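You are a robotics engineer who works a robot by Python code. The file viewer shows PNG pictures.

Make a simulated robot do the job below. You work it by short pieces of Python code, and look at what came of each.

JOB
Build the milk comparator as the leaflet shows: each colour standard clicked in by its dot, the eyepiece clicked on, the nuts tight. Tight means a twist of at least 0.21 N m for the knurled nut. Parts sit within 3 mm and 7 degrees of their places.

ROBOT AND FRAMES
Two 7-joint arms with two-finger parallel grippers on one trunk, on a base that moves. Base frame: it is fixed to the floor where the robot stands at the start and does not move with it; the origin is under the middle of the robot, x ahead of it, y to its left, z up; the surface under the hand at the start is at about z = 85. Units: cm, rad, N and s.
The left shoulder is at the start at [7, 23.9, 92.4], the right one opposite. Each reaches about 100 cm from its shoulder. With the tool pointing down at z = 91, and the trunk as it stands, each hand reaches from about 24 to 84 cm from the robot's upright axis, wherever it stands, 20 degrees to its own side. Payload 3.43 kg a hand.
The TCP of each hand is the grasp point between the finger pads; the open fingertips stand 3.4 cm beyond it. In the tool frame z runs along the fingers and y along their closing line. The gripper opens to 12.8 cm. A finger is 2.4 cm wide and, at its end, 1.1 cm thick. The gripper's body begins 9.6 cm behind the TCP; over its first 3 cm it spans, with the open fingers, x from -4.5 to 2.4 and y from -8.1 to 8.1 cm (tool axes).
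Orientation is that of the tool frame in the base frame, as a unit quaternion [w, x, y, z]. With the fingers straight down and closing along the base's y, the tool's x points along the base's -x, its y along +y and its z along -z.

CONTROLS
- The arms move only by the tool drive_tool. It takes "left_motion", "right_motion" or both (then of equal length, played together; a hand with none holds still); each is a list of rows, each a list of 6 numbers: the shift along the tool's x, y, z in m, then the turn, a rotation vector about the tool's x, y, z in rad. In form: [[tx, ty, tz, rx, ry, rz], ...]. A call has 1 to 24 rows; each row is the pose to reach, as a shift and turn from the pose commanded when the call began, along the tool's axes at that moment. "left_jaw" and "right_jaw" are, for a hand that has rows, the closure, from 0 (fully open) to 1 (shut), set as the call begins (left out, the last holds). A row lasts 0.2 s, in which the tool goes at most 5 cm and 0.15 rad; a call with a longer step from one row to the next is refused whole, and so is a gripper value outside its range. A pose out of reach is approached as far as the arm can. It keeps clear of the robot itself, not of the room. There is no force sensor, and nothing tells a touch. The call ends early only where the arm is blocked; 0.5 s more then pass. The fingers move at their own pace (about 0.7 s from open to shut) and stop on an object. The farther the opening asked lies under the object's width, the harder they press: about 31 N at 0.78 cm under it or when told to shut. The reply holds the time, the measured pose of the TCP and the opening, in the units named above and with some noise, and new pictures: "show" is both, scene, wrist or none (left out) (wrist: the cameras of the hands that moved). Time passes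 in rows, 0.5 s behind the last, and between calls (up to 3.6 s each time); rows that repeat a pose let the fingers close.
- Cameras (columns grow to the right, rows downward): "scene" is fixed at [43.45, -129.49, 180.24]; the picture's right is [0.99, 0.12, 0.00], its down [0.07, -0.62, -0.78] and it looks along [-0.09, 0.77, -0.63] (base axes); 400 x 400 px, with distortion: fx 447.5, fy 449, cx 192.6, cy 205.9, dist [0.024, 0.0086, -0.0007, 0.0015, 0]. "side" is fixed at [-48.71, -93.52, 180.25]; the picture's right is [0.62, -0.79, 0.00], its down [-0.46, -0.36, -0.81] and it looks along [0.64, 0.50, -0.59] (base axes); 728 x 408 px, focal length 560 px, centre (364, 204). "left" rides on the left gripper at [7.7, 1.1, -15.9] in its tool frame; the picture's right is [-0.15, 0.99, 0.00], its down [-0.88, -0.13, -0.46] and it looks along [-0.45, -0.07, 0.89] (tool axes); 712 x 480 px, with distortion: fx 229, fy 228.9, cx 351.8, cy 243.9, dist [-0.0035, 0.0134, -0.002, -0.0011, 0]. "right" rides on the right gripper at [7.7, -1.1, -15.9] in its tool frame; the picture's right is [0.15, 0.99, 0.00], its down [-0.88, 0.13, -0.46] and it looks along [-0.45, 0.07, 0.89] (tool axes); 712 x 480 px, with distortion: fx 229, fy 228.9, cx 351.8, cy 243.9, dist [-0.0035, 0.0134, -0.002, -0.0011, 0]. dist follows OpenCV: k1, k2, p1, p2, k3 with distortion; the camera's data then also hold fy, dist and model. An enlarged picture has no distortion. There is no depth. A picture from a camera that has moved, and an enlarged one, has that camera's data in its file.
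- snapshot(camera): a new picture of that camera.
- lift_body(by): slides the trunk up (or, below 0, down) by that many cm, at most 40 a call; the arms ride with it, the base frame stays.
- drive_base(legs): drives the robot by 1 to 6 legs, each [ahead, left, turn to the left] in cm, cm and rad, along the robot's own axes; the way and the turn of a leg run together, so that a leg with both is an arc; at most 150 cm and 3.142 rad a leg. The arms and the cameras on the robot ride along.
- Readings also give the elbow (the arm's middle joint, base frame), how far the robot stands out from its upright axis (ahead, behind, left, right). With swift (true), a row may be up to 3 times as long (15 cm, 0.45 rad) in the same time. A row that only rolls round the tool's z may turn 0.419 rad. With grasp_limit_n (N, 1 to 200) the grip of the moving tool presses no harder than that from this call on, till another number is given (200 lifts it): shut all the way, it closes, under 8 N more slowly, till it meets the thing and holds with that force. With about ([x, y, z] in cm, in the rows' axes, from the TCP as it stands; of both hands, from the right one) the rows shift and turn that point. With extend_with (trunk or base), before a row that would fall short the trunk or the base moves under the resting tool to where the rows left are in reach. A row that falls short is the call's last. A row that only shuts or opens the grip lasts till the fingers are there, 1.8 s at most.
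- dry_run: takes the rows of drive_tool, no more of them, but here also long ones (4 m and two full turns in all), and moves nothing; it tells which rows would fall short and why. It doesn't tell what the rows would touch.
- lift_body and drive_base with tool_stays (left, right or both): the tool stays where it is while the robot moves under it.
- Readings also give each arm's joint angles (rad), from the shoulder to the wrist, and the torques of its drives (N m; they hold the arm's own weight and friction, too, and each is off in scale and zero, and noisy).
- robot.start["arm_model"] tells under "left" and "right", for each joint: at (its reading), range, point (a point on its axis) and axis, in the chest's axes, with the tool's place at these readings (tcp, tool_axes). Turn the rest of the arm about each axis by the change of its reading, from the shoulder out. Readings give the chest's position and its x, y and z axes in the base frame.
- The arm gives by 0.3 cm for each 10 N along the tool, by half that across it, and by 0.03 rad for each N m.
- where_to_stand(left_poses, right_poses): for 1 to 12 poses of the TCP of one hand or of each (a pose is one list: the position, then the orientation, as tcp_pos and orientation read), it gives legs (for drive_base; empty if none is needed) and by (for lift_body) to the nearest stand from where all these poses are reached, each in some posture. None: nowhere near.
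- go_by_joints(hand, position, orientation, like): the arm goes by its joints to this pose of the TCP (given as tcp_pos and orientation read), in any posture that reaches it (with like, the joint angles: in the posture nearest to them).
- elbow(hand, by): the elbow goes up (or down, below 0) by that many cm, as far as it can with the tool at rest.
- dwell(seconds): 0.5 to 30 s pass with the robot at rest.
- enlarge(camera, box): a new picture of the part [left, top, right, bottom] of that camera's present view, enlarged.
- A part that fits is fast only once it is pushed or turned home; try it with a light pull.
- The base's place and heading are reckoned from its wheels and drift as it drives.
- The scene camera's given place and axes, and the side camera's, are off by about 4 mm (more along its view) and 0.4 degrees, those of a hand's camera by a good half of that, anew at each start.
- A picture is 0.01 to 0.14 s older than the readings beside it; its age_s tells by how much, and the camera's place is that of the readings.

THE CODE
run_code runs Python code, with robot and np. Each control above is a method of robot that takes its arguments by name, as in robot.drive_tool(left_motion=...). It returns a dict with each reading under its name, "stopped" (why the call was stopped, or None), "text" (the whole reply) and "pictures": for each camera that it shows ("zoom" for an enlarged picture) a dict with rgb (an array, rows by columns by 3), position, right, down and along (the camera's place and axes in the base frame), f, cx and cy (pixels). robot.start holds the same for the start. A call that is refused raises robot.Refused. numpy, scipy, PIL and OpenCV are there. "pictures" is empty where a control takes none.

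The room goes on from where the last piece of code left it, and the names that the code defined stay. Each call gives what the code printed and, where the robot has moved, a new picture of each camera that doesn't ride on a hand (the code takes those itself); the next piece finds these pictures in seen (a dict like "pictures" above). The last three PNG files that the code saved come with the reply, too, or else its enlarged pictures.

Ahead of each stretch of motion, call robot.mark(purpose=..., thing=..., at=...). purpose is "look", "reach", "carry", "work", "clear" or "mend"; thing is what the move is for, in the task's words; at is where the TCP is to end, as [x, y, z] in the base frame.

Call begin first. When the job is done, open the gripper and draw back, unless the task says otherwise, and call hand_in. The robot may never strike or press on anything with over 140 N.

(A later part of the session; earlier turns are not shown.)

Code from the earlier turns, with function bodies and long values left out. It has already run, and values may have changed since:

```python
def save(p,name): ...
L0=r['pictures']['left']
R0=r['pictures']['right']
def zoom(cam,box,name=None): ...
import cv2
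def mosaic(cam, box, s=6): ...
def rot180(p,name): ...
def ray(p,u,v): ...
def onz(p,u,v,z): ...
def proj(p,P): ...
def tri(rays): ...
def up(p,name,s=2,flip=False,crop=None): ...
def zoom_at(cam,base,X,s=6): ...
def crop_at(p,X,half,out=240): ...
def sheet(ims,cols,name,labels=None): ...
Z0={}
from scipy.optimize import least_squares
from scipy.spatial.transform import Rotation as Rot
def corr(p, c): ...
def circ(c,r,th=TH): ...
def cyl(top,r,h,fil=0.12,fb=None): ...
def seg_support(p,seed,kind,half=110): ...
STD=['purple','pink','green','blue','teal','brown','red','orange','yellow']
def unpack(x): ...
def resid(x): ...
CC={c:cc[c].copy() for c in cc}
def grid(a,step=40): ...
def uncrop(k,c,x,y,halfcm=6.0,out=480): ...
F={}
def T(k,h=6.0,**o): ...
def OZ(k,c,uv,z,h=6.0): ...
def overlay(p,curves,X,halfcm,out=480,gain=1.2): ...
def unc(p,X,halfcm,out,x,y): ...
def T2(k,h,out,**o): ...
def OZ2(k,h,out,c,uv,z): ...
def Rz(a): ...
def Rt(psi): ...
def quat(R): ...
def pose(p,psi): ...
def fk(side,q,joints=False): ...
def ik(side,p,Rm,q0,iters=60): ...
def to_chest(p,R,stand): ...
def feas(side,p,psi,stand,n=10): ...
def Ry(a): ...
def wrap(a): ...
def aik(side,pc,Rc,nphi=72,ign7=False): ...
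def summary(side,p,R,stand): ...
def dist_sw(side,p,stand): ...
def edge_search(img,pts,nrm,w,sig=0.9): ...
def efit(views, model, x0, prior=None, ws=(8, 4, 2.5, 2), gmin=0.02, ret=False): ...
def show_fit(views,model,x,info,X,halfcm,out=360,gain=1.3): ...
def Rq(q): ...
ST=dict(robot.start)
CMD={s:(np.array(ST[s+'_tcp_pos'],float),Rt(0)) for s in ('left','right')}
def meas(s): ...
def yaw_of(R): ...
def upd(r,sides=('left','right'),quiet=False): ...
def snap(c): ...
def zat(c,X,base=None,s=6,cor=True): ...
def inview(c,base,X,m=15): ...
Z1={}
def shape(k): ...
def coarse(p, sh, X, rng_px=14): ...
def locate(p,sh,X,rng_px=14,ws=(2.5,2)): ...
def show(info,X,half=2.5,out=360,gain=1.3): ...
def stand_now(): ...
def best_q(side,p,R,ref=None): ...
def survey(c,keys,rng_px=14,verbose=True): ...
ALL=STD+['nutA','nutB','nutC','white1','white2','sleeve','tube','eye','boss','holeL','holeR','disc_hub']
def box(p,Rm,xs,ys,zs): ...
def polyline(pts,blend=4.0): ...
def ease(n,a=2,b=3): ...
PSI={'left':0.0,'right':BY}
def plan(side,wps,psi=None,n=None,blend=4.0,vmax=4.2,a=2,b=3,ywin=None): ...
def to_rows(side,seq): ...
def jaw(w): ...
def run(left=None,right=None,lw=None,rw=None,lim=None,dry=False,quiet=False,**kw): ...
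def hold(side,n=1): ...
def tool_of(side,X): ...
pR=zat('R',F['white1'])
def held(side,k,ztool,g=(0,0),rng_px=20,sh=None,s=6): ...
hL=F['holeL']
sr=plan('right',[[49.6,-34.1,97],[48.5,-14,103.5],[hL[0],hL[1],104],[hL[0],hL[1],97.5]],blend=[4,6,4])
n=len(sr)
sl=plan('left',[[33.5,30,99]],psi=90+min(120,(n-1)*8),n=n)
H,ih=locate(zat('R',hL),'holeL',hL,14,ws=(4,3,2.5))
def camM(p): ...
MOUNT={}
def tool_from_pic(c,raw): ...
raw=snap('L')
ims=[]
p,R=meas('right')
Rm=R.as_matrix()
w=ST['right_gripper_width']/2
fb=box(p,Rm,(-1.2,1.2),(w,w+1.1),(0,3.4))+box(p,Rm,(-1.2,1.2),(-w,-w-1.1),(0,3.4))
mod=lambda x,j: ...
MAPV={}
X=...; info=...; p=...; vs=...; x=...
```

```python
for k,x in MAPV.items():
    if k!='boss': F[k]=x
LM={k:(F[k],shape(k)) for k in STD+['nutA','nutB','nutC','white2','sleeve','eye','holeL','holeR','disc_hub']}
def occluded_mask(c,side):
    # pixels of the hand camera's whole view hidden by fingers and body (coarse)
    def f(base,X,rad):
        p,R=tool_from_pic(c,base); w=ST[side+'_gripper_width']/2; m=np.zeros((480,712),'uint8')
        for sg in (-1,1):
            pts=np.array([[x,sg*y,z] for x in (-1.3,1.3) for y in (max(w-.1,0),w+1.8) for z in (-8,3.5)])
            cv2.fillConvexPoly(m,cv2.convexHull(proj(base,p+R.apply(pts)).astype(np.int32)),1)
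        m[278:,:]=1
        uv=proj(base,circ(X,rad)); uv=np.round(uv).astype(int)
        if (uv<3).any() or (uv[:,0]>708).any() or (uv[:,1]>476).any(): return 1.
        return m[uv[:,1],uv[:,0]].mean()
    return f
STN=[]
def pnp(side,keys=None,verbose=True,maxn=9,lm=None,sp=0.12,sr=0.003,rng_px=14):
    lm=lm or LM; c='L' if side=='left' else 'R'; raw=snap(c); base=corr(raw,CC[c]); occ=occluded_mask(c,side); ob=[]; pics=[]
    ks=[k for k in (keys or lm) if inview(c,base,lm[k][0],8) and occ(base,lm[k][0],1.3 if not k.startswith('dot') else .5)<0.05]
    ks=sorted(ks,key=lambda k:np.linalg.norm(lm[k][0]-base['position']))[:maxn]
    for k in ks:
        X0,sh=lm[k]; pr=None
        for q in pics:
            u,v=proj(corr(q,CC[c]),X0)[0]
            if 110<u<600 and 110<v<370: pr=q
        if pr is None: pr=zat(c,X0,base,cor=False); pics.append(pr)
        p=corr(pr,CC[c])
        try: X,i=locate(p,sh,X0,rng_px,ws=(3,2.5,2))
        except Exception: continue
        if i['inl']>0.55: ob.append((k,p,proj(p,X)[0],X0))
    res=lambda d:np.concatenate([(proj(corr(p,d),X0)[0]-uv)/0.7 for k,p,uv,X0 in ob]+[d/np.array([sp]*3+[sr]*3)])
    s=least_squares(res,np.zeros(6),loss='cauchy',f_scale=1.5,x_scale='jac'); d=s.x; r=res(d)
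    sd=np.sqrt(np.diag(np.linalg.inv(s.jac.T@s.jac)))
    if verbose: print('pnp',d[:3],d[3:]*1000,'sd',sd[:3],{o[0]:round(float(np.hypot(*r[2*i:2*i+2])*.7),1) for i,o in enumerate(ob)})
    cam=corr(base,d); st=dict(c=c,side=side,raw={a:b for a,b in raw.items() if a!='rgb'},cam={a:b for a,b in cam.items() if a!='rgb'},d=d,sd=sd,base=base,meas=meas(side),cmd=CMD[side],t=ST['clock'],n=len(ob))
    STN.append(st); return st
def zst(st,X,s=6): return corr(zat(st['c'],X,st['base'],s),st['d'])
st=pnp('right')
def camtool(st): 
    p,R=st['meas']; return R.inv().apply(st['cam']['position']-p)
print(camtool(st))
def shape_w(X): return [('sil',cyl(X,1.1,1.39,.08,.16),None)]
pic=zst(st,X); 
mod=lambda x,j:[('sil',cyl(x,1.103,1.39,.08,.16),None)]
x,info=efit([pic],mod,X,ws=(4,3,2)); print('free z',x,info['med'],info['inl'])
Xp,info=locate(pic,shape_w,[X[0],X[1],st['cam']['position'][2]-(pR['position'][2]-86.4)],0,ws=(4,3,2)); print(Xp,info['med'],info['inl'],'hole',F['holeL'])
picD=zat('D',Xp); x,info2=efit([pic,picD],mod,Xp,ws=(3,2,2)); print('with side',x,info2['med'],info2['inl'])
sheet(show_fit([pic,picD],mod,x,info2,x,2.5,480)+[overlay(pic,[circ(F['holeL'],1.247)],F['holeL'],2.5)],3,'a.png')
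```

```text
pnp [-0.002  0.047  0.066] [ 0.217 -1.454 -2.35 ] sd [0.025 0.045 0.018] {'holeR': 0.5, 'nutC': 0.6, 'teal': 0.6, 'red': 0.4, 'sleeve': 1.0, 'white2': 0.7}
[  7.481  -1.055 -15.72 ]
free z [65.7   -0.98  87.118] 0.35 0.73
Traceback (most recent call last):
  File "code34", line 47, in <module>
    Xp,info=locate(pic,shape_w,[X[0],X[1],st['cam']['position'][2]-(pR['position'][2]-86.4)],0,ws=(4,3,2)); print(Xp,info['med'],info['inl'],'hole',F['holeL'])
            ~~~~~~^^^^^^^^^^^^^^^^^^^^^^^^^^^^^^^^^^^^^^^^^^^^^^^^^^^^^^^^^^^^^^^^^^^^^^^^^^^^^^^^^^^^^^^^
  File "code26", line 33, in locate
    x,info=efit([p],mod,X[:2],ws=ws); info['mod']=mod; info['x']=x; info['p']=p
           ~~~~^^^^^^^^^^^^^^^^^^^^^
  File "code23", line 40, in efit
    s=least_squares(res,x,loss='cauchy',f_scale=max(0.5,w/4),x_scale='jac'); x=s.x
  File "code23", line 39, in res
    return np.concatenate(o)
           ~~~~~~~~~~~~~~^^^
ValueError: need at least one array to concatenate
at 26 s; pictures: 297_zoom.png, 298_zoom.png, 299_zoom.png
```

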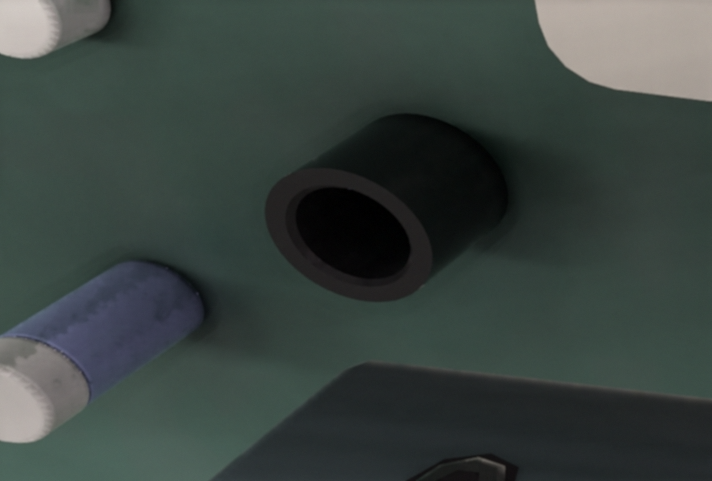

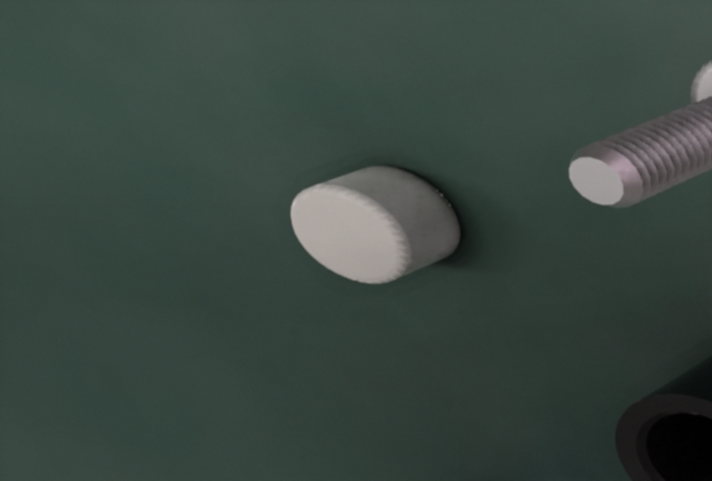

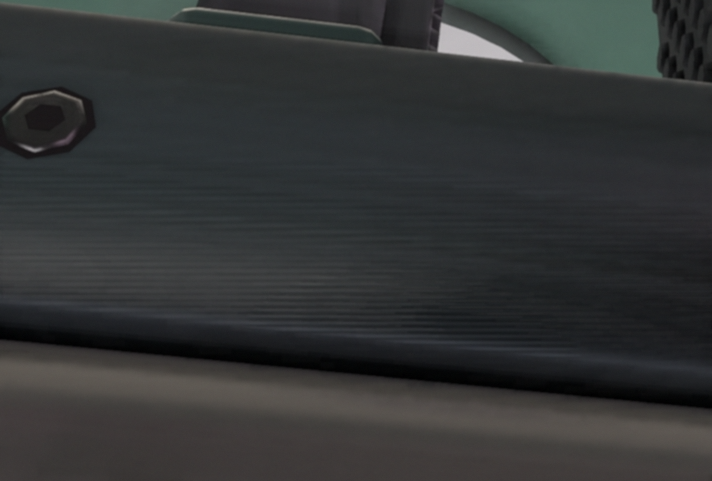

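```python
X=np.array([44.745,6.315,94.8])
pic=zst(st,X)
mod=lambda x,j:[('sil',cyl(x,1.103,1.39,.08,.16),None)]
x,info=efit([pic],mod,X,ws=(6,4,3,2)); print('free z',x,info['med'],info['inl'])
Xp,info=locate(pic,shape_w,[X[0],X[1],st['cam']['position'][2]-(pR['position'][2]-86.4)],10,ws=(4,3,2)); print(Xp,info['med'],info['inl'],'hole',F['holeL'])
picD=zat('D',Xp); x,info2=efit([pic,picD],mod,Xp,ws=(3,2,2)); print('with side',x,info2['med'],info2['inl'])
sheet(show_fit([pic,picD],mod,x,info2,x,2.5,480)+[overlay(pic,[circ(F['holeL'],1.247)],F['holeL'],2.5)],3,'a.png')
print(st['cam']['position'],pR['position'])
```

```text
free z [44.829  6.272 94.673] 0.19 0.91
[44.802  6.274 94.742] 0.16 0.91 hole [44.956  6.24  89.524]
with side [44.808  6.272 94.729] 0.33 0.82
[ 37.226   6.904 113.125] [ 42.014 -33.429 104.783]
at 26 s; pictures: a.png
```

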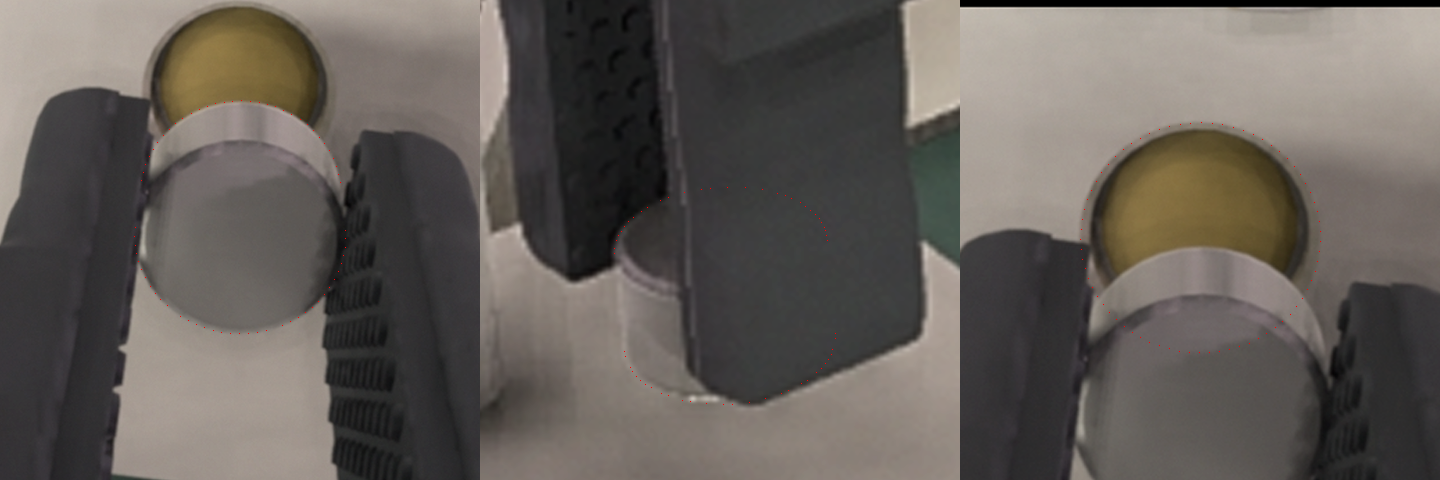

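```python
def descend(side,d,n=6,lat=0.35):
    # shift d; the sideways part is done in the first rows
    p0=CMD[side][0]; u=ease(n,0,n-1); d=np.array(d,float)
    return [(p0+np.array([d[0]*min(1,t/lat),d[1]*min(1,t/lat),d[2]*t]),PSI[side]) for t in u]
tgt=np.array([F['holeL'][0],F['holeL'][1],90.42]); d=tgt-x+[0,0,-0.06]
run(right=descend('right',d))
st=pnp('right'); pic=zst(st,tgt); picD=zat('D',tgt); x,info2=efit([pic,picD],mod,tgt,ws=(5,3,2,2)); print('plug',x,x-tgt,info2['med'],info2['inl'],st['cam']['position'])
sheet(show_fit([pic,picD],mod,x,info2,x,2.5,480)+[overlay(zat('S',x),[],x,2.5)],3,'a.png')
```

```text
t=27.1 right tcp [45.08  6.2  93.  ] err [ 0.005 -0.005 -0.131] yaw -12.9 rerr [-0.002  0.002 -0.004] w 2.05 q [ 1.11  0.14 -1.79  1.7  -2.07  1.37 -1.25] tq [21.98, -2.66, 9.72, 2.71, -0.47, -0.24, 0.06] el [44.77, -26.58, 124.98] chest [0.41, 0.22, 144.71]
pnp [-0.022  0.011 -0.001] [-0.441  0.282 -2.362] sd [0.02  0.055 0.091] {'holeR': 0.1, 'white2': 0.1}
plug [45.003  6.241 90.35 ] [ 0.047  0.002 -0.07 ] 0.63 0.65 [ 37.412   6.898 108.859]
at 27 s; pictures: scene, side, a.png
```

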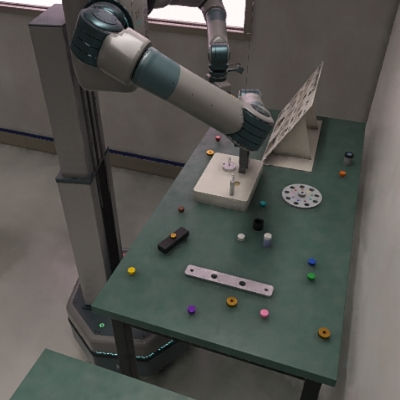

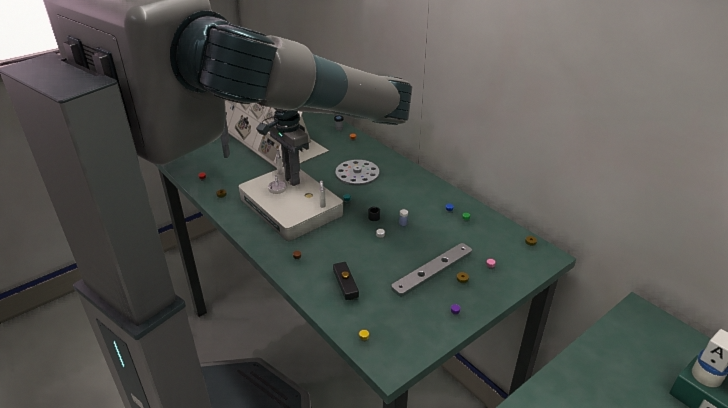

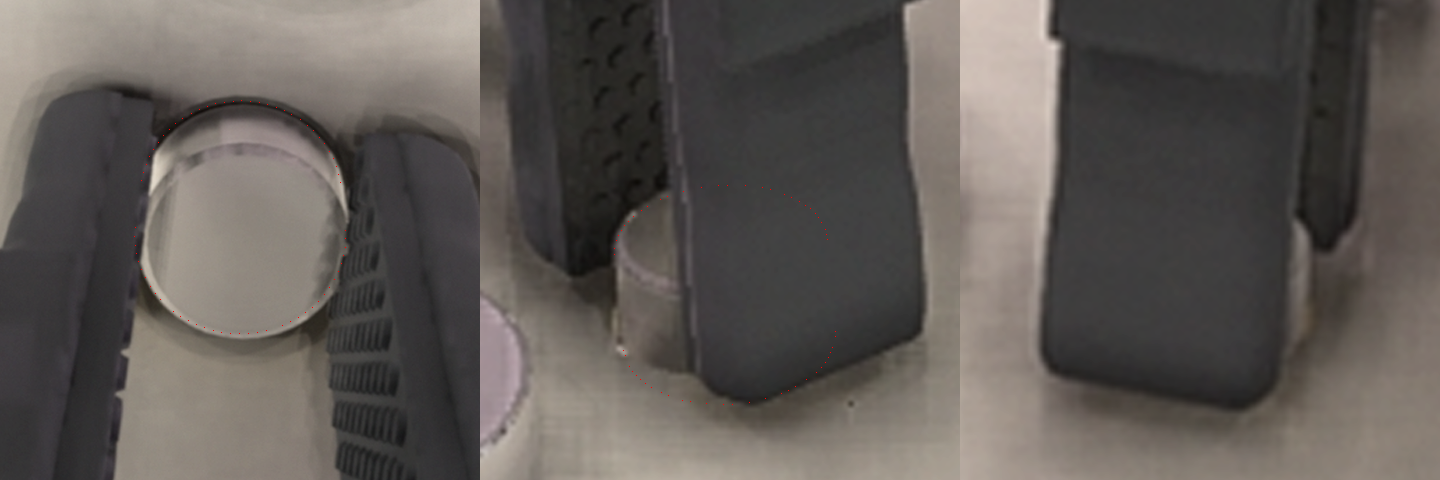

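```python
def release(side,thing,w):
    robot.mark(purpose='clear',thing=thing,at=[float(v) for v in CMD[side][0]])
    run(**{side:hold(side),side[0]+'w':w},quiet=True)
def up_of(side,z): p=CMD[side][0].copy(); p[2]=z; return p
release('right','white plug',4.2)
gp=np.array([*F['white2'][:2],89.14])
robot.mark(purpose='reach',thing='second white plug',at=list(gp))
run(right=plan('right',[up_of('right',104),[47,-11,104],[gp[0],gp[1],98],gp],blend=[4,5,4],b=4))
pR=zat('R',F['white2']); X,info=locate(pR,shape_w,F['white2'],20,ws=(4,3,2)); print(X-F['white2'],info['med'],info['inl'],tool_of('right',X))
def fingers(side):
    p,R=meas(side); Rm=R.as_matrix(); w=ST[side+'_gripper_width']/2
    return box(p,Rm,(-1.2,1.2),(w,w+1.1),(0,3.4))+box(p,Rm,(-1.2,1.2),(-w,-w-1.1),(0,3.4))
vs=[zat(c,tgt) for c in 'DL']
mod2=lambda x,j:[('sil',cyl(x,1.103,0.85,.08,.0),lambda P,p:P[:,2]>x[2]-0.4)]
x,i2=efit(vs[:1],lambda x,j:mod2([F['holeL'][0],F['holeL'][1],x[0]],j) if False else [('sil',cyl([F['holeL'][0],F['holeL'][1],x[0]],1.103,0.85,.08,.0),lambda P,p:P[:,2]>x[0]-0.4)],[90.4],ws=(3,2)); print('plug top',x,i2['med'])
sheet([overlay(pR,fingers('right'),F['white2'],4,480,1.5)]+[overlay(v,[circ([*F['holeL'][:2],x[0]],1.03)],tgt,2.5,480,1.3) for v in vs],3,'a.png')
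```

```text
t=32.2 right tcp [ 45.59 -25.05  89.13] err [-0.135 -0.015 -0.01 ] yaw -12.9 rerr [-0.002  0.    -0.004] w 4.15 q [ 1.05  0.81 -1.82  1.91 -2.17  1.14 -1.64] tq [17.62, 5.34, 7.78, 3.71, 0.03, -0.14, 0.12] el [34.16, -52.66, 129.0] chest [0.47, -0.0, 145.13]
[ 0.045 -0.027  0.   ] 0.65 0.64 [-0.177  0.034  2.725]
plug top [90.406] 0.33
at 32 s; pictures: scene, side, a.png
```

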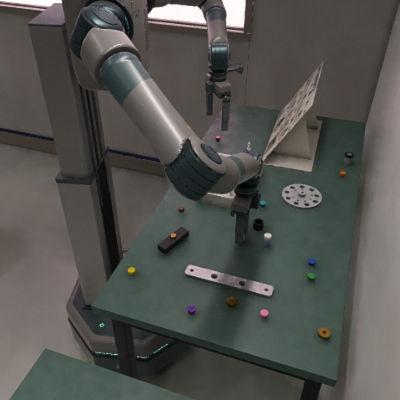

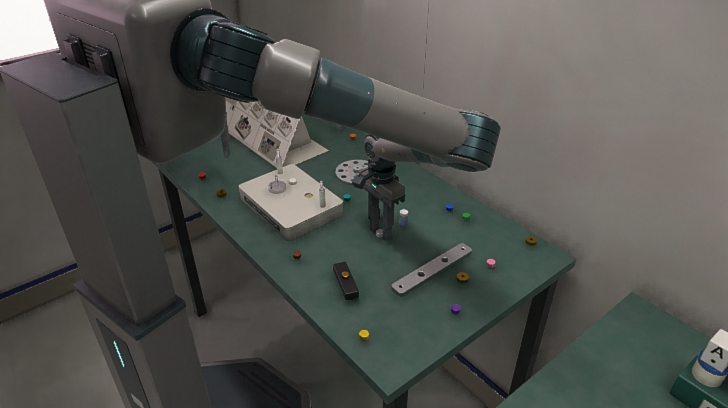

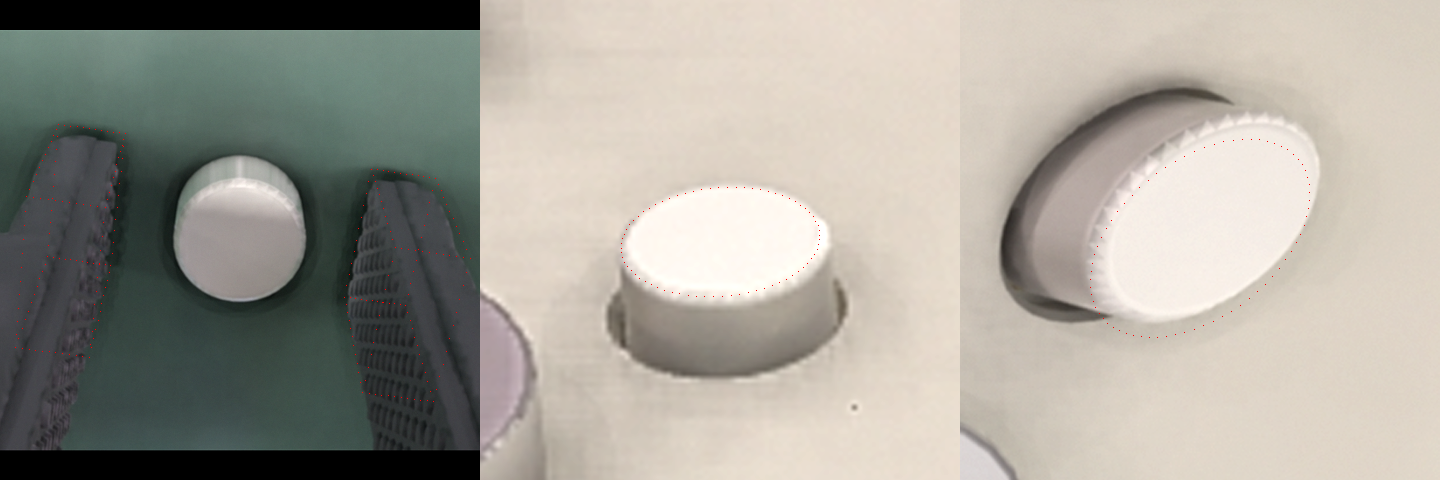

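```python
del LM['white2'],LM['holeL']
LM['plugL']=(np.array([F['holeL'][0],F['holeL'][1],90.4]),lambda X:[('circ',circ(X,1.0),None)])
del LM['plugL']
LM['hub']=(F['hub'],lambda X:[('circ',circ(X,2.48),None)]); del LM['hub']
GR={}
def grasp(side,k,top,lim,w=0):
    c='L' if side=='left' else 'R'; z=[meas(side)[0][2],tool_from_pic(c,snap(c))[0][2]]
    run(**{side:hold(side),side[0]+'w':w},lim=lim)
    z+=[meas(side)[0][2],tool_from_pic(c,snap(c))[0][2]]
    GR[side]=dict(k=k,zt=float(np.mean(z)-top)); print('grip',k,'top at tool z',round(GR[side]['zt'],2),np.round(z,2),'w',ST[side+'_gripper_width'])
def see_held(side,sh,others='SD',keys=None,lm=None,half=2.5,g=(0,0),name='a.png',extra=None):
    st=pnp(side,keys,lm=lm); c=st['c']; p,R=meas(side); p2,_=tool_from_pic(c,st['raw']); X0=(p+p2)/2+R.apply([g[0],g[1],GR[side]['zt']])
    pic=zst(st,X0); X,i=locate(pic,sh,X0,22,ws=(4,3,2)); print('hand view',X,i['med'],i['inl'])
    vs=[pic]+[zat(o,X) for o in others]; mod=lambda x,j:sh(x)
    x,info=efit(vs[:1],mod,X,ws=(3,2),prior=[9,9,9]); print('by size',x,info['med'],info['inl'])
    x,info=efit(vs,mod,X,ws=(2.5,2,2),prior=[9,9,.05]); print('all views',x,info['med'],info['inl'])
    ims=show_fit(vs,mod,x,info,x,half,480)
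    if extra: ims+=extra(st)
    sheet(ims,min(len(ims),3),name); return X,x,st
grasp('right','white2',86.4,15)
hR=F['holeR']; robot.mark(purpose='carry',thing='second white plug',at=[hR[0],hR[1],93.1])
run(right=plan('right',[up_of('right',98),[45.5,-12,103.5],[hR[0]+.1,hR[1],103.5],[hR[0]+.1,hR[1],97.5]],blend=[4,4,3]))
X,x,st=see_held('right',shape_w,'D',extra=lambda st:[overlay(zst(st,hR),[circ(hR,1.247)],hR,2.5)]); print(hR)
```

```text
t=34.0 right tcp [ 45.57 -25.    89.13] err [-0.155  0.035 -0.01 ] yaw -12.9 rerr [-0.002 -0.002 -0.004] w 2.08 q [ 1.05  0.81 -1.82  1.91 -2.17  1.14 -1.64] tq [17.58, 5.25, 7.78, 3.71, 0.0, -0.22, 0.12] el [34.16, -52.71, 128.62] chest [0.48, 0.01, 145.13]
grip white2 top at tool z 2.74 [89.13 89.25 89.13 89.06] w 2.08
t=37.6 right tcp [43.24 -1.88 97.52] err [-0.022 -0.126  0.02 ] yaw -12.7 rerr [ 0.     0.002 -0.003] w 2.08 q [ 1.15  0.34 -1.77  1.97 -2.08  1.44 -1.22] tq [21.24, -0.07, 8.85, 3.89, 0.05, -0.21, 0.05] el [44.71, -35.24, 127.64] chest [0.48, 0.27, 145.04]
pnp [ 0.015 -0.01   0.106] [-0.414  0.624 -3.262] sd [0.088 0.072 0.028] {'sleeve': 0.1, 'nutC': 0.0}
hand view [43.304 -1.796 94.838] 0.16 0.88
by size [43.302 -1.796 94.845] 0.15 0.89
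all views [43.294 -1.796 94.866] 0.22 0.83
[43.162 -1.754 89.52 ]
at 38 s; pictures: scene, side, a.png
```

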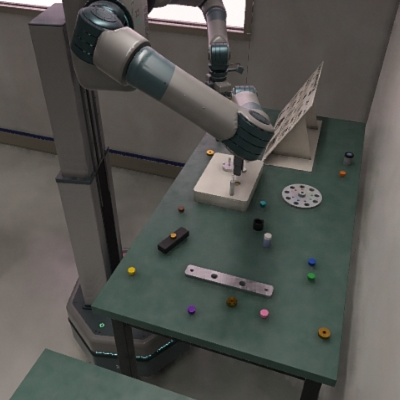

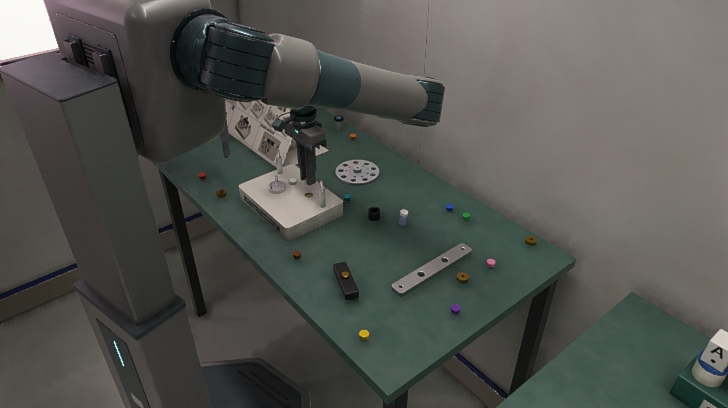

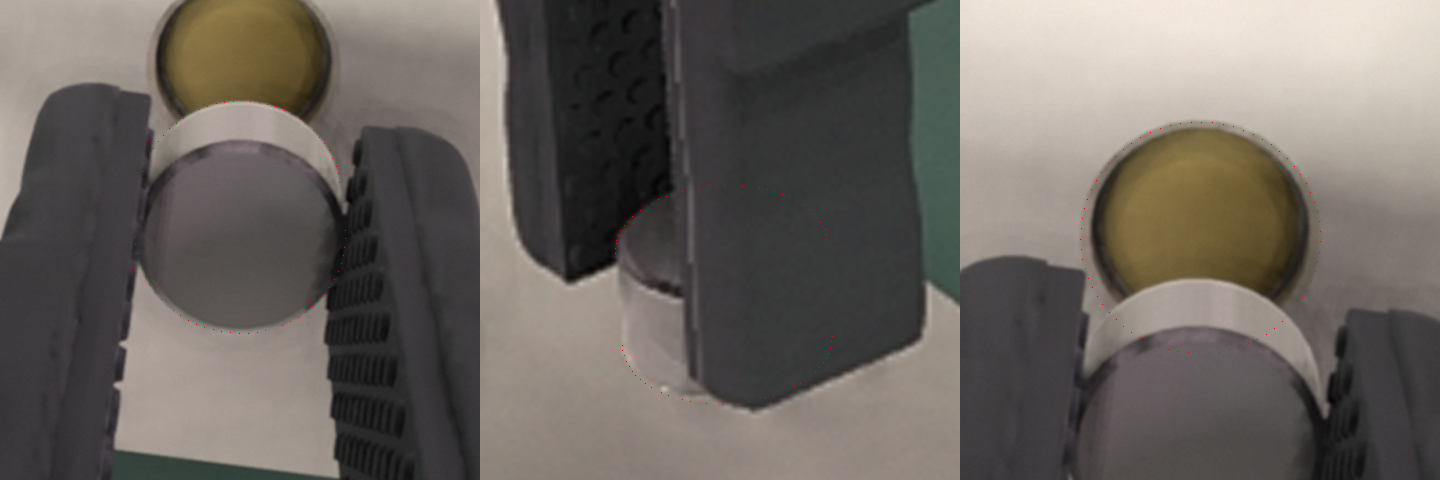

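```python
tgt=np.array([hR[0],hR[1],90.4]); run(right=descend('right',tgt-x+[0,0,-0.05]))
def look3(X,cs='RDS',half=2.5,curves=[],name='a.png',gain=1.3,out=480):
    sheet([overlay(zat(c,X),curves,X,half,out,gain) for c in cs],min(3,len(cs)),name)
look3(tgt,'RDL',curves=[circ(tgt,1.03)])
```

```text
t=39.0 right tcp [43.1  -1.74 93.12] err [-0.03  -0.028  0.136] yaw -12.7 rerr [ 0.     0.002 -0.003] w 2.08 q [ 1.09  0.33 -1.8   1.89 -2.14  1.38 -1.24] tq [19.53, -0.58, 7.87, 3.47, -0.12, -0.32, 0.09] el [43.33, -34.44, 125.19] chest [0.46, 0.26, 145.04]
at 39 s; pictures: scene, side, a.png
```

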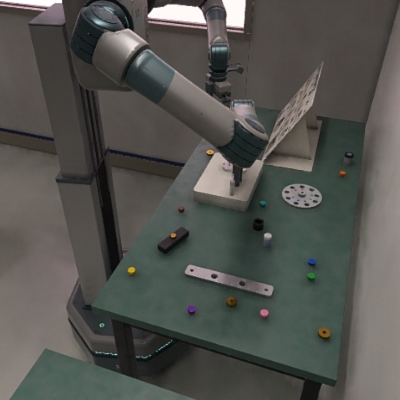

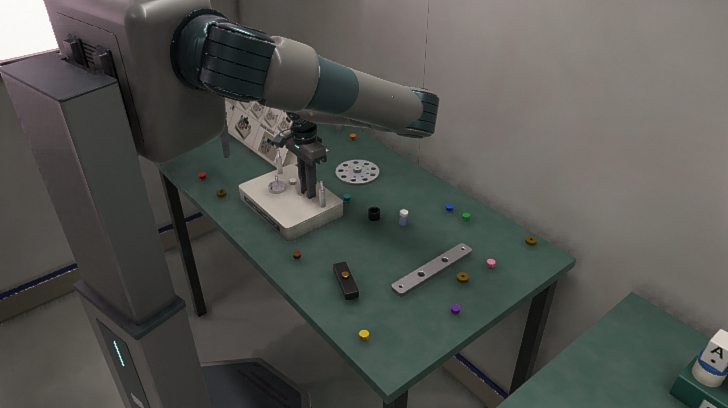

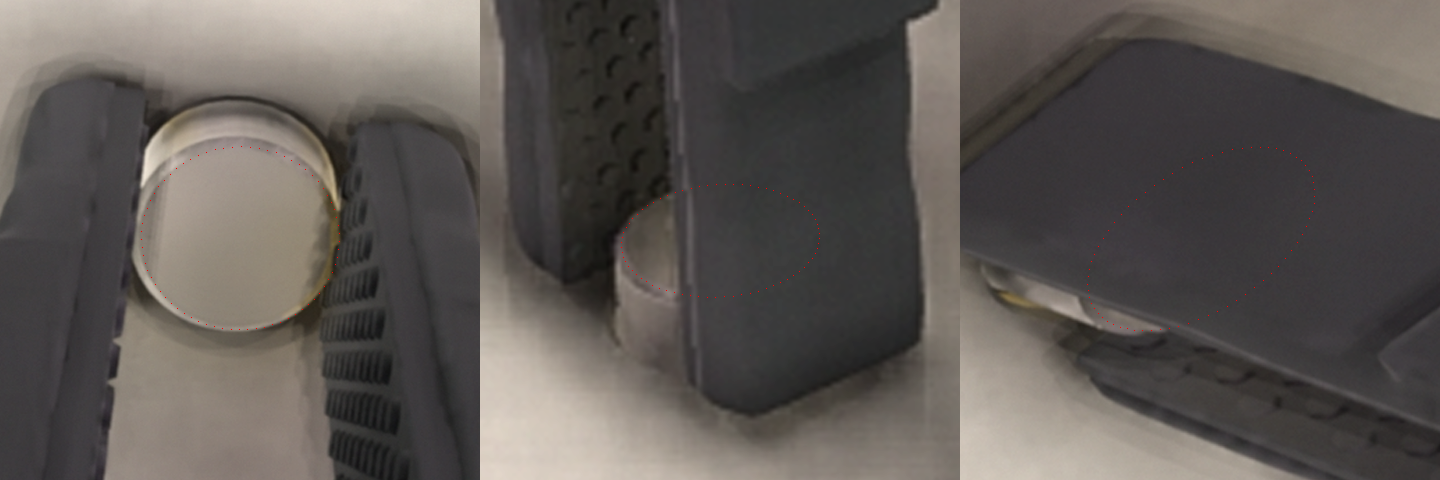

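```python
release('right','second white plug',5.2)
gp=np.array([F['sleeve'][0]+.08,F['sleeve'][1],89.4])
robot.mark(purpose='reach',thing='black sleeve',at=list(gp))
run(right=plan('right',[up_of('right',103),[gp[0],gp[1],103],gp],blend=[3.5,4],b=4))
pR=zat('R',F['sleeve']); X,info=locate(pR,'sleeve',F['sleeve'],20,ws=(4,3,2)); print(X-F['sleeve'],info['med'],info['inl'],tool_of('right',X))
mod=lambda x,j:[('sil',cyl([x[0],x[1],90.4],1.103,0.85,.08,.0),lambda P,p:P[:,2]>90)]
vs=[zat(c,tgt) for c in 'D']; xx,i2=efit(vs,mod,tgt[:2],ws=(3,2)); print('plug R',xx-tgt[:2],i2['med'])
sheet([overlay(pR,fingers('right')+[circ(X,1.7)],F['sleeve'],4,480,1.5)]+[overlay(zat(c,tgt),[circ(tgt,1.03)],tgt,2.5,480,1.3) for c in 'DL'],3,'a.png')
```

```text
t=42.8 right tcp [ 51.12 -18.92  89.3 ] err [ 0.1    0.041 -0.1  ] yaw -12.7 rerr [-0.002  0.004 -0.003] w 5.19 q [ 1.09  0.64 -1.78  1.75 -2.08  1.18 -1.66] tq [20.09, 2.99, 8.31, 3.16, -0.07, -0.22, 0.17] el [38.74, -46.98, 127.49] chest [0.5, -0.02, 145.1]
[-0.135 -0.046  0.   ] 0.11 0.96 [ 0.281 -0.15   1.717]
plug R [-0.037 -0.036] 0.29
at 43 s; pictures: scene, side, a.png
```

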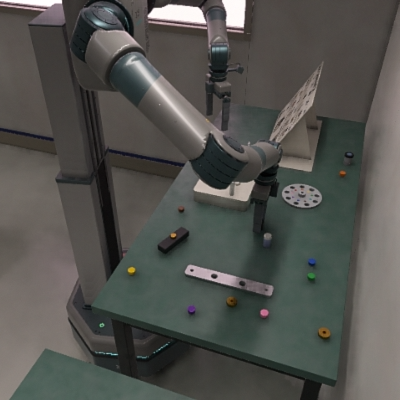

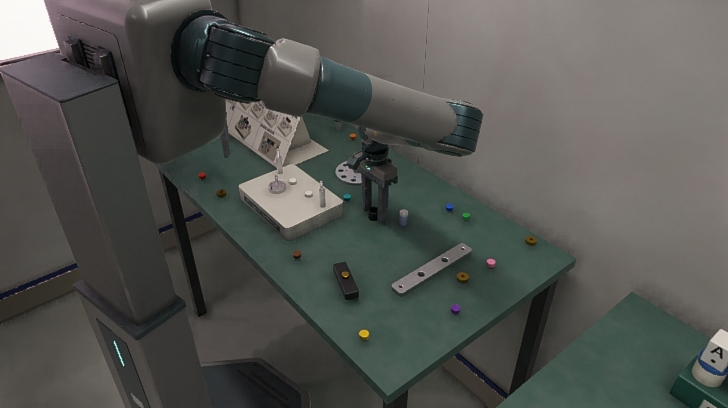

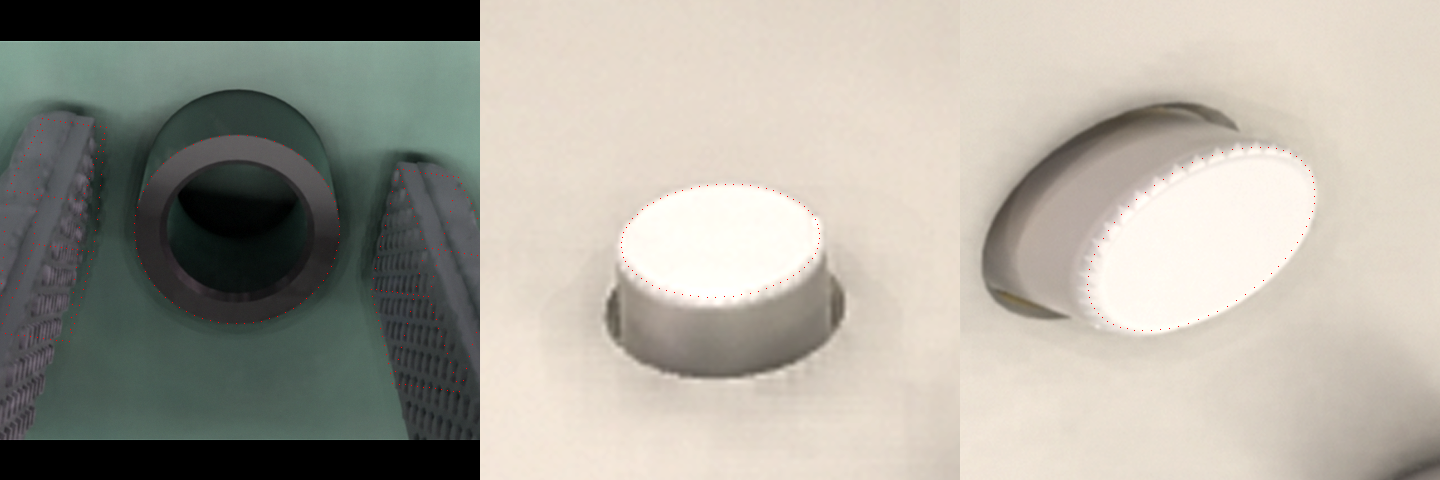

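```python
del LM['sleeve'],LM['holeR']
# fixed landmarks on the comparator: hub rim and plug tops
vs=[corr(Z0['hub',c],CC[c]) for c in 'L']; mod=lambda x,j:[('circ',circ([x[0],x[1],90.8],x[2]),None)]
xh,ih=efit(vs,mod,[39.885,7.39,2.45],ws=(3,2)); print('hub',xh,ih['med'],ih['inl'])
LM['hub']=(np.array([xh[0],xh[1],90.8]),lambda X:[('circ',circ(X,xh[2]),None)])
grasp('right','sleeve',87.59,15)
plugR=np.array([hR[0]-.02,hR[1]-.02,90.4]); robot.mark(purpose='carry',thing='black sleeve',at=[plugR[0],plugR[1],93.9])
run(right=plan('right',[up_of('right',100),[47,-9,104],[plugR[0]+.1,plugR[1]+.05,103.5],[plugR[0]+.1,plugR[1]+.05,98.8]],blend=[4,3,2.5]))
def shape_s(X): return [('circ',circ(X,1.7),None),('sil',cyl(X,1.7,2.59,.01,.01),lambda P,p:P[:,2]<X[2]-2)]
X,x,st=see_held('right',shape_s,'D',half=3.2,g=(.15,0),extra=lambda st:[overlay(zst(st,plugR),[circ(plugR,1.03),circ(hR,1.247)],plugR,2.5)]); print(plugR)
```

```text
hub [39.893  7.405  2.458] 0.62 0.75
t=44.1 right tcp [ 51.1  -18.95  89.35] err [ 0.08   0.011 -0.05 ] yaw -12.7 rerr [-0.002  0.    -0.003] w 3.32 q [ 1.09  0.64 -1.78  1.76 -2.08  1.18 -1.66] tq [20.96, 3.42, 8.56, 2.97, 0.1, -0.21, 0.06] el [38.75, -47.21, 127.4] chest [0.5, -0.02, 145.1]
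grip sleeve top at tool z 1.75 [89.3  89.3  89.35 89.41] w 3.32
t=46.8 right tcp [43.26 -1.83 98.66] err [ 0.018 -0.106 -0.14 ] yaw -12.9 rerr [ 0.     0.004 -0.004] w 3.32 q [ 1.16  0.34 -1.75  1.99 -2.06  1.45 -1.2 ] tq [20.45, -0.19, 8.7, 3.71, -0.05, -0.21, 0.14] el [44.62, -35.41, 127.91] chest [0.49, 0.13, 144.9]
pnp [0.001 0.089 0.038] [-1.429 -0.267 -4.309] sd [0.045 0.06  0.091] {'hub': 0.2, 'nutC': 0.1}
hand view [43.178 -1.757 96.98 ] 0.27 0.8
by size [43.16  -1.753 97.02 ] 0.39 0.91
all views [43.166 -1.754 97.004] 0.47 0.81
[43.142 -1.774 90.4  ]
at 47 s; pictures: scene, side, a.png
```

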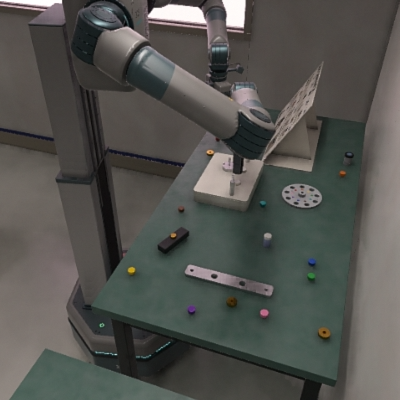

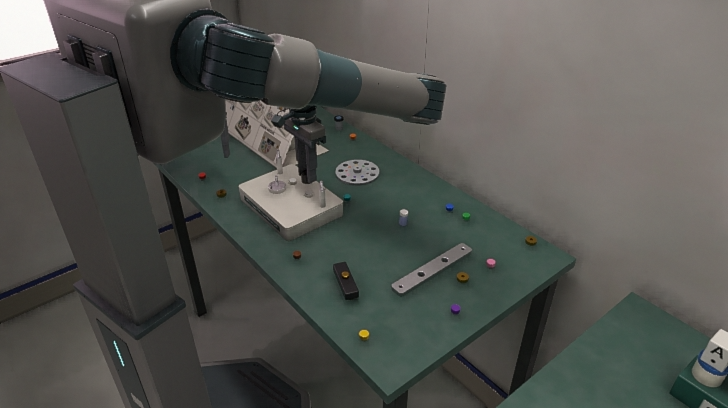

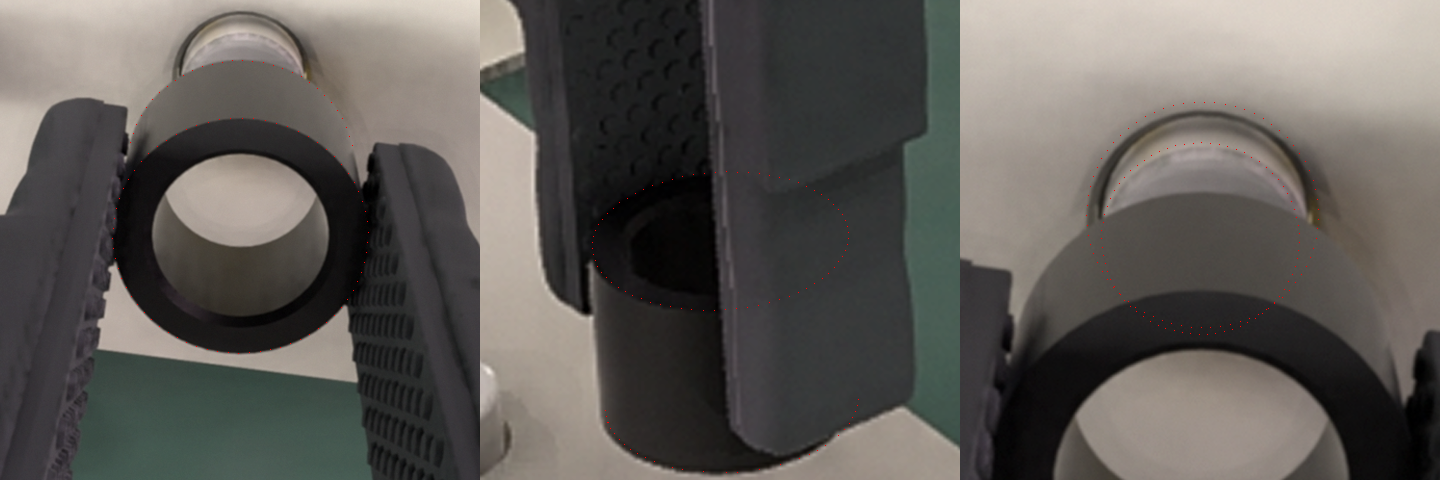

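```python
def arcmask(c,ang,half):
    return lambda P,p: np.abs(wrap(np.arctan2(P[:,1]-c[1],P[:,0]-c[0])-np.radians(ang)))<np.radians(half)
pic=zst(st,hR)
Hh,ih=locate(pic,lambda X:[('circ',circ(X,1.247),arcmask(X,167,75))],hR+[.08,0,0],0,ws=(3,2)); print('rim',Hh-hR,ih['med'],ih['inl'])
Pp,ip=locate(pic,lambda X:[('circ',circ(X,1.0),arcmask(X,167,55))],plugR+[.08,0,0],0,ws=(3,2)); print('plug',Pp-plugR,ip['med'],ip['inl'])
pD=zat('D',x)
def side_fit(p,sh,X,ws=(3,2)):
    # shift of the outline across the line of sight
    e1,e2=p['right'],p['down']; mod=lambda y,j:sh(X+y[0]*e1+y[1]*e2); y,i=efit([p],mod,[0,0],ws=ws); i.update(mod=mod,x=y,p=p); return X+y[0]*e1+y[1]*e2,i
msk=lambda P,p:(P-x)@p['right']<-0.3
XD,iD=side_fit(pD,lambda X:[('sil',cyl(X,1.7,2.59,.01,.01),lambda P,p:((P-X)@p['right']<-0.3)|((P[:,2]<X[2]-2)&((P-X)@p['right']<.8)))],x); print('D',XD-x,iD['med'],iD['inl'])
pL=zat('L',x)
sheet([show(ih,hR,2.5,480),show(iD,x-[0,0,1],3,480,2),overlay(pL,[circ(x,1.7),circ(x-[0,0,2.59],1.7),circ(hR,1.247)],x-[0,0,3],5,480,1.5)],3,'a.png')
```

```text
rim [0.093 0.001 0.   ] 0.12 1.0
plug [0.076 0.008 0.   ] 0.45 0.62
D [-0.048  0.05  -0.01 ] 0.1 0.97
at 47 s; pictures: a.png
```

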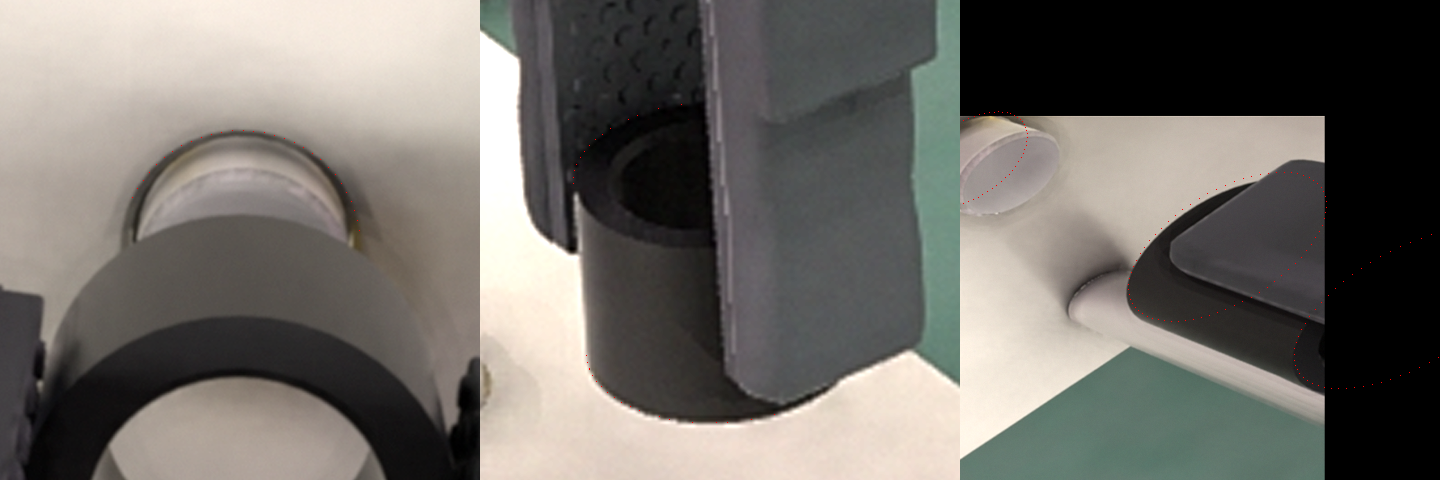

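```python
del LM['hub']
tgt=np.array([plugR[0],plugR[1],92.11]); run(right=descend('right',[0.06,-0.03,92.11-97.03-0.05],n=8))
look3(tgt-[0,0,1],'RDL',half=3.2,curves=[circ(tgt,1.7),circ(tgt-[0,0,2.59],1.7)],gain=1.8)
```

```text
t=48.6 right tcp [43.41 -1.75 93.91] err [0.108 0.004 0.08 ] yaw -12.9 rerr [ 0.     0.004 -0.004] w 3.32 q [ 1.1   0.33 -1.79  1.9  -2.13  1.39 -1.24] tq [20.13, -0.77, 8.4, 3.67, -0.04, -0.25, 0.09] el [43.64, -35.11, 125.43] chest [0.49, 0.13, 144.9]
at 49 s; pictures: scene, side, a.png
```

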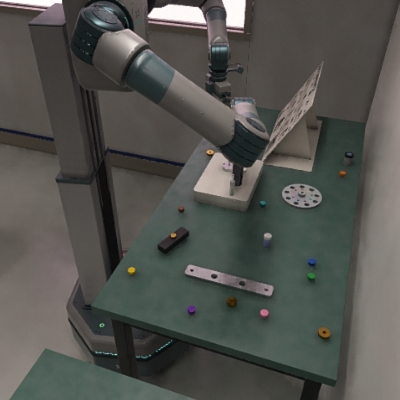

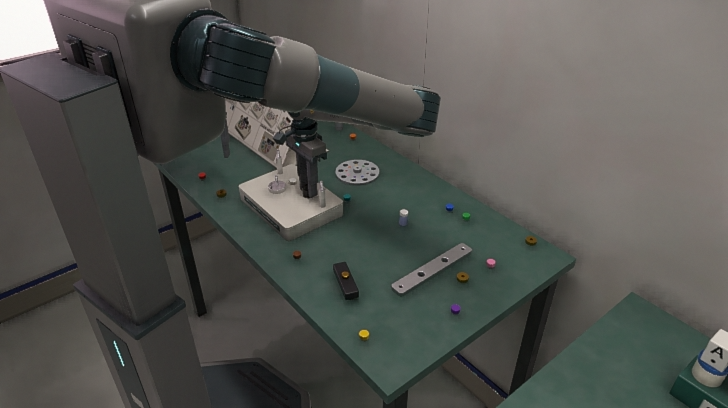

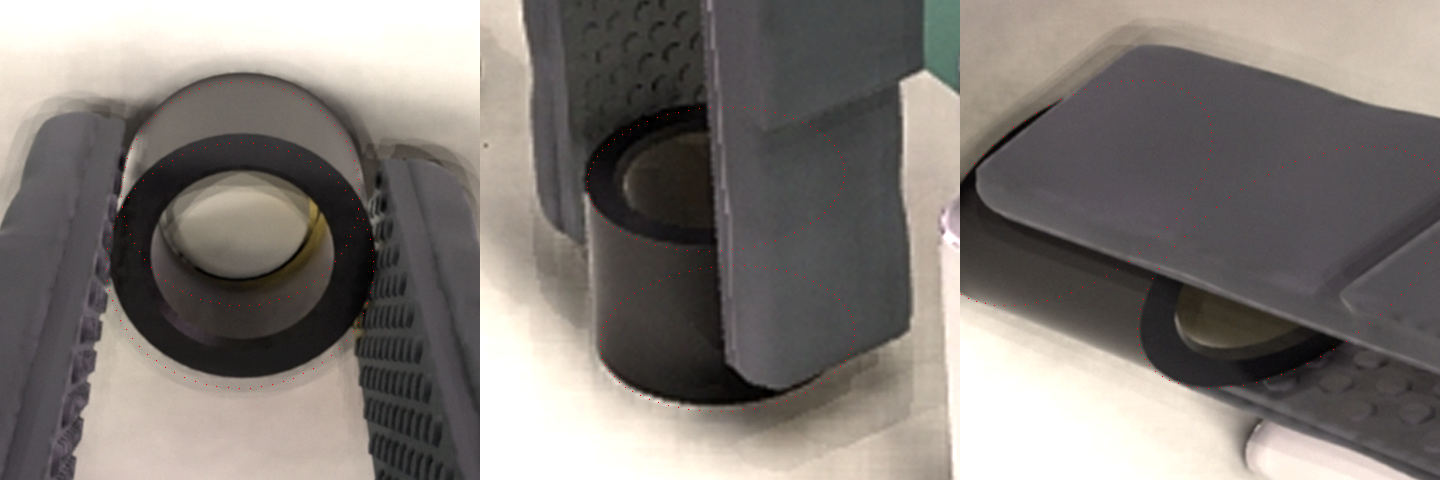

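```python
release('right','black sleeve',4.6)
gp=np.array([F['tube'][0],F['tube'][1],91.1])
robot.mark(purpose='reach',thing='sample tube',at=list(gp))
run(right=plan('right',[up_of('right',103.5),[gp[0],gp[1],103],gp],blend=[3.5,5],b=4))
pR=zat('R',F['tube']); X,info=locate(pR,lambda X:[('sil',cyl(X,1.14,1.0,.1,.02),lambda P,p:P[:,2]>X[2]-.5)],F['tube'],20,ws=(4,3,2)); print(X-F['tube'],info['med'],info['inl'],tool_of('right',X))
vs=[zat(c,tgt) for c in 'D']; xs,i2=efit(vs,lambda x,j:shape_s(np.array([x[0],x[1],92.11])),tgt[:2],ws=(3,2)); print('sleeve',xs-tgt[:2],i2['med'],i2['inl'])
sheet([overlay(pR,fingers('right')+[circ(X,1.1)],F['tube'],4,480,1.5)]+[overlay(zat(c,tgt),[circ(tgt,1.7),circ(tgt-[0,0,2.59],1.7)],tgt-[0,0,1],3.2,480,1.8) for c in 'DL'],3,'a.png')
```

```text
t=52.5 right tcp [ 53.57 -27.05  91.15] err [-0.058 -0.055  0.05 ] yaw -12.7 rerr [ 0.     0.004 -0.003] w 4.63 q [ 1.13  0.78 -1.77  1.72 -1.99  1.13 -1.86] tq [19.79, 4.64, 8.71, 2.32, -0.05, -0.2, 0.06] el [36.18, -51.69, 130.4] chest [0.47, 0.11, 144.97]
[ 0.013 -0.05   0.   ] 0.08 1.0 [-0.076  0.022  1.979]
sleeve [0.013 0.105] 0.34 0.98
at 53 s; pictures: scene, side, a.png
```

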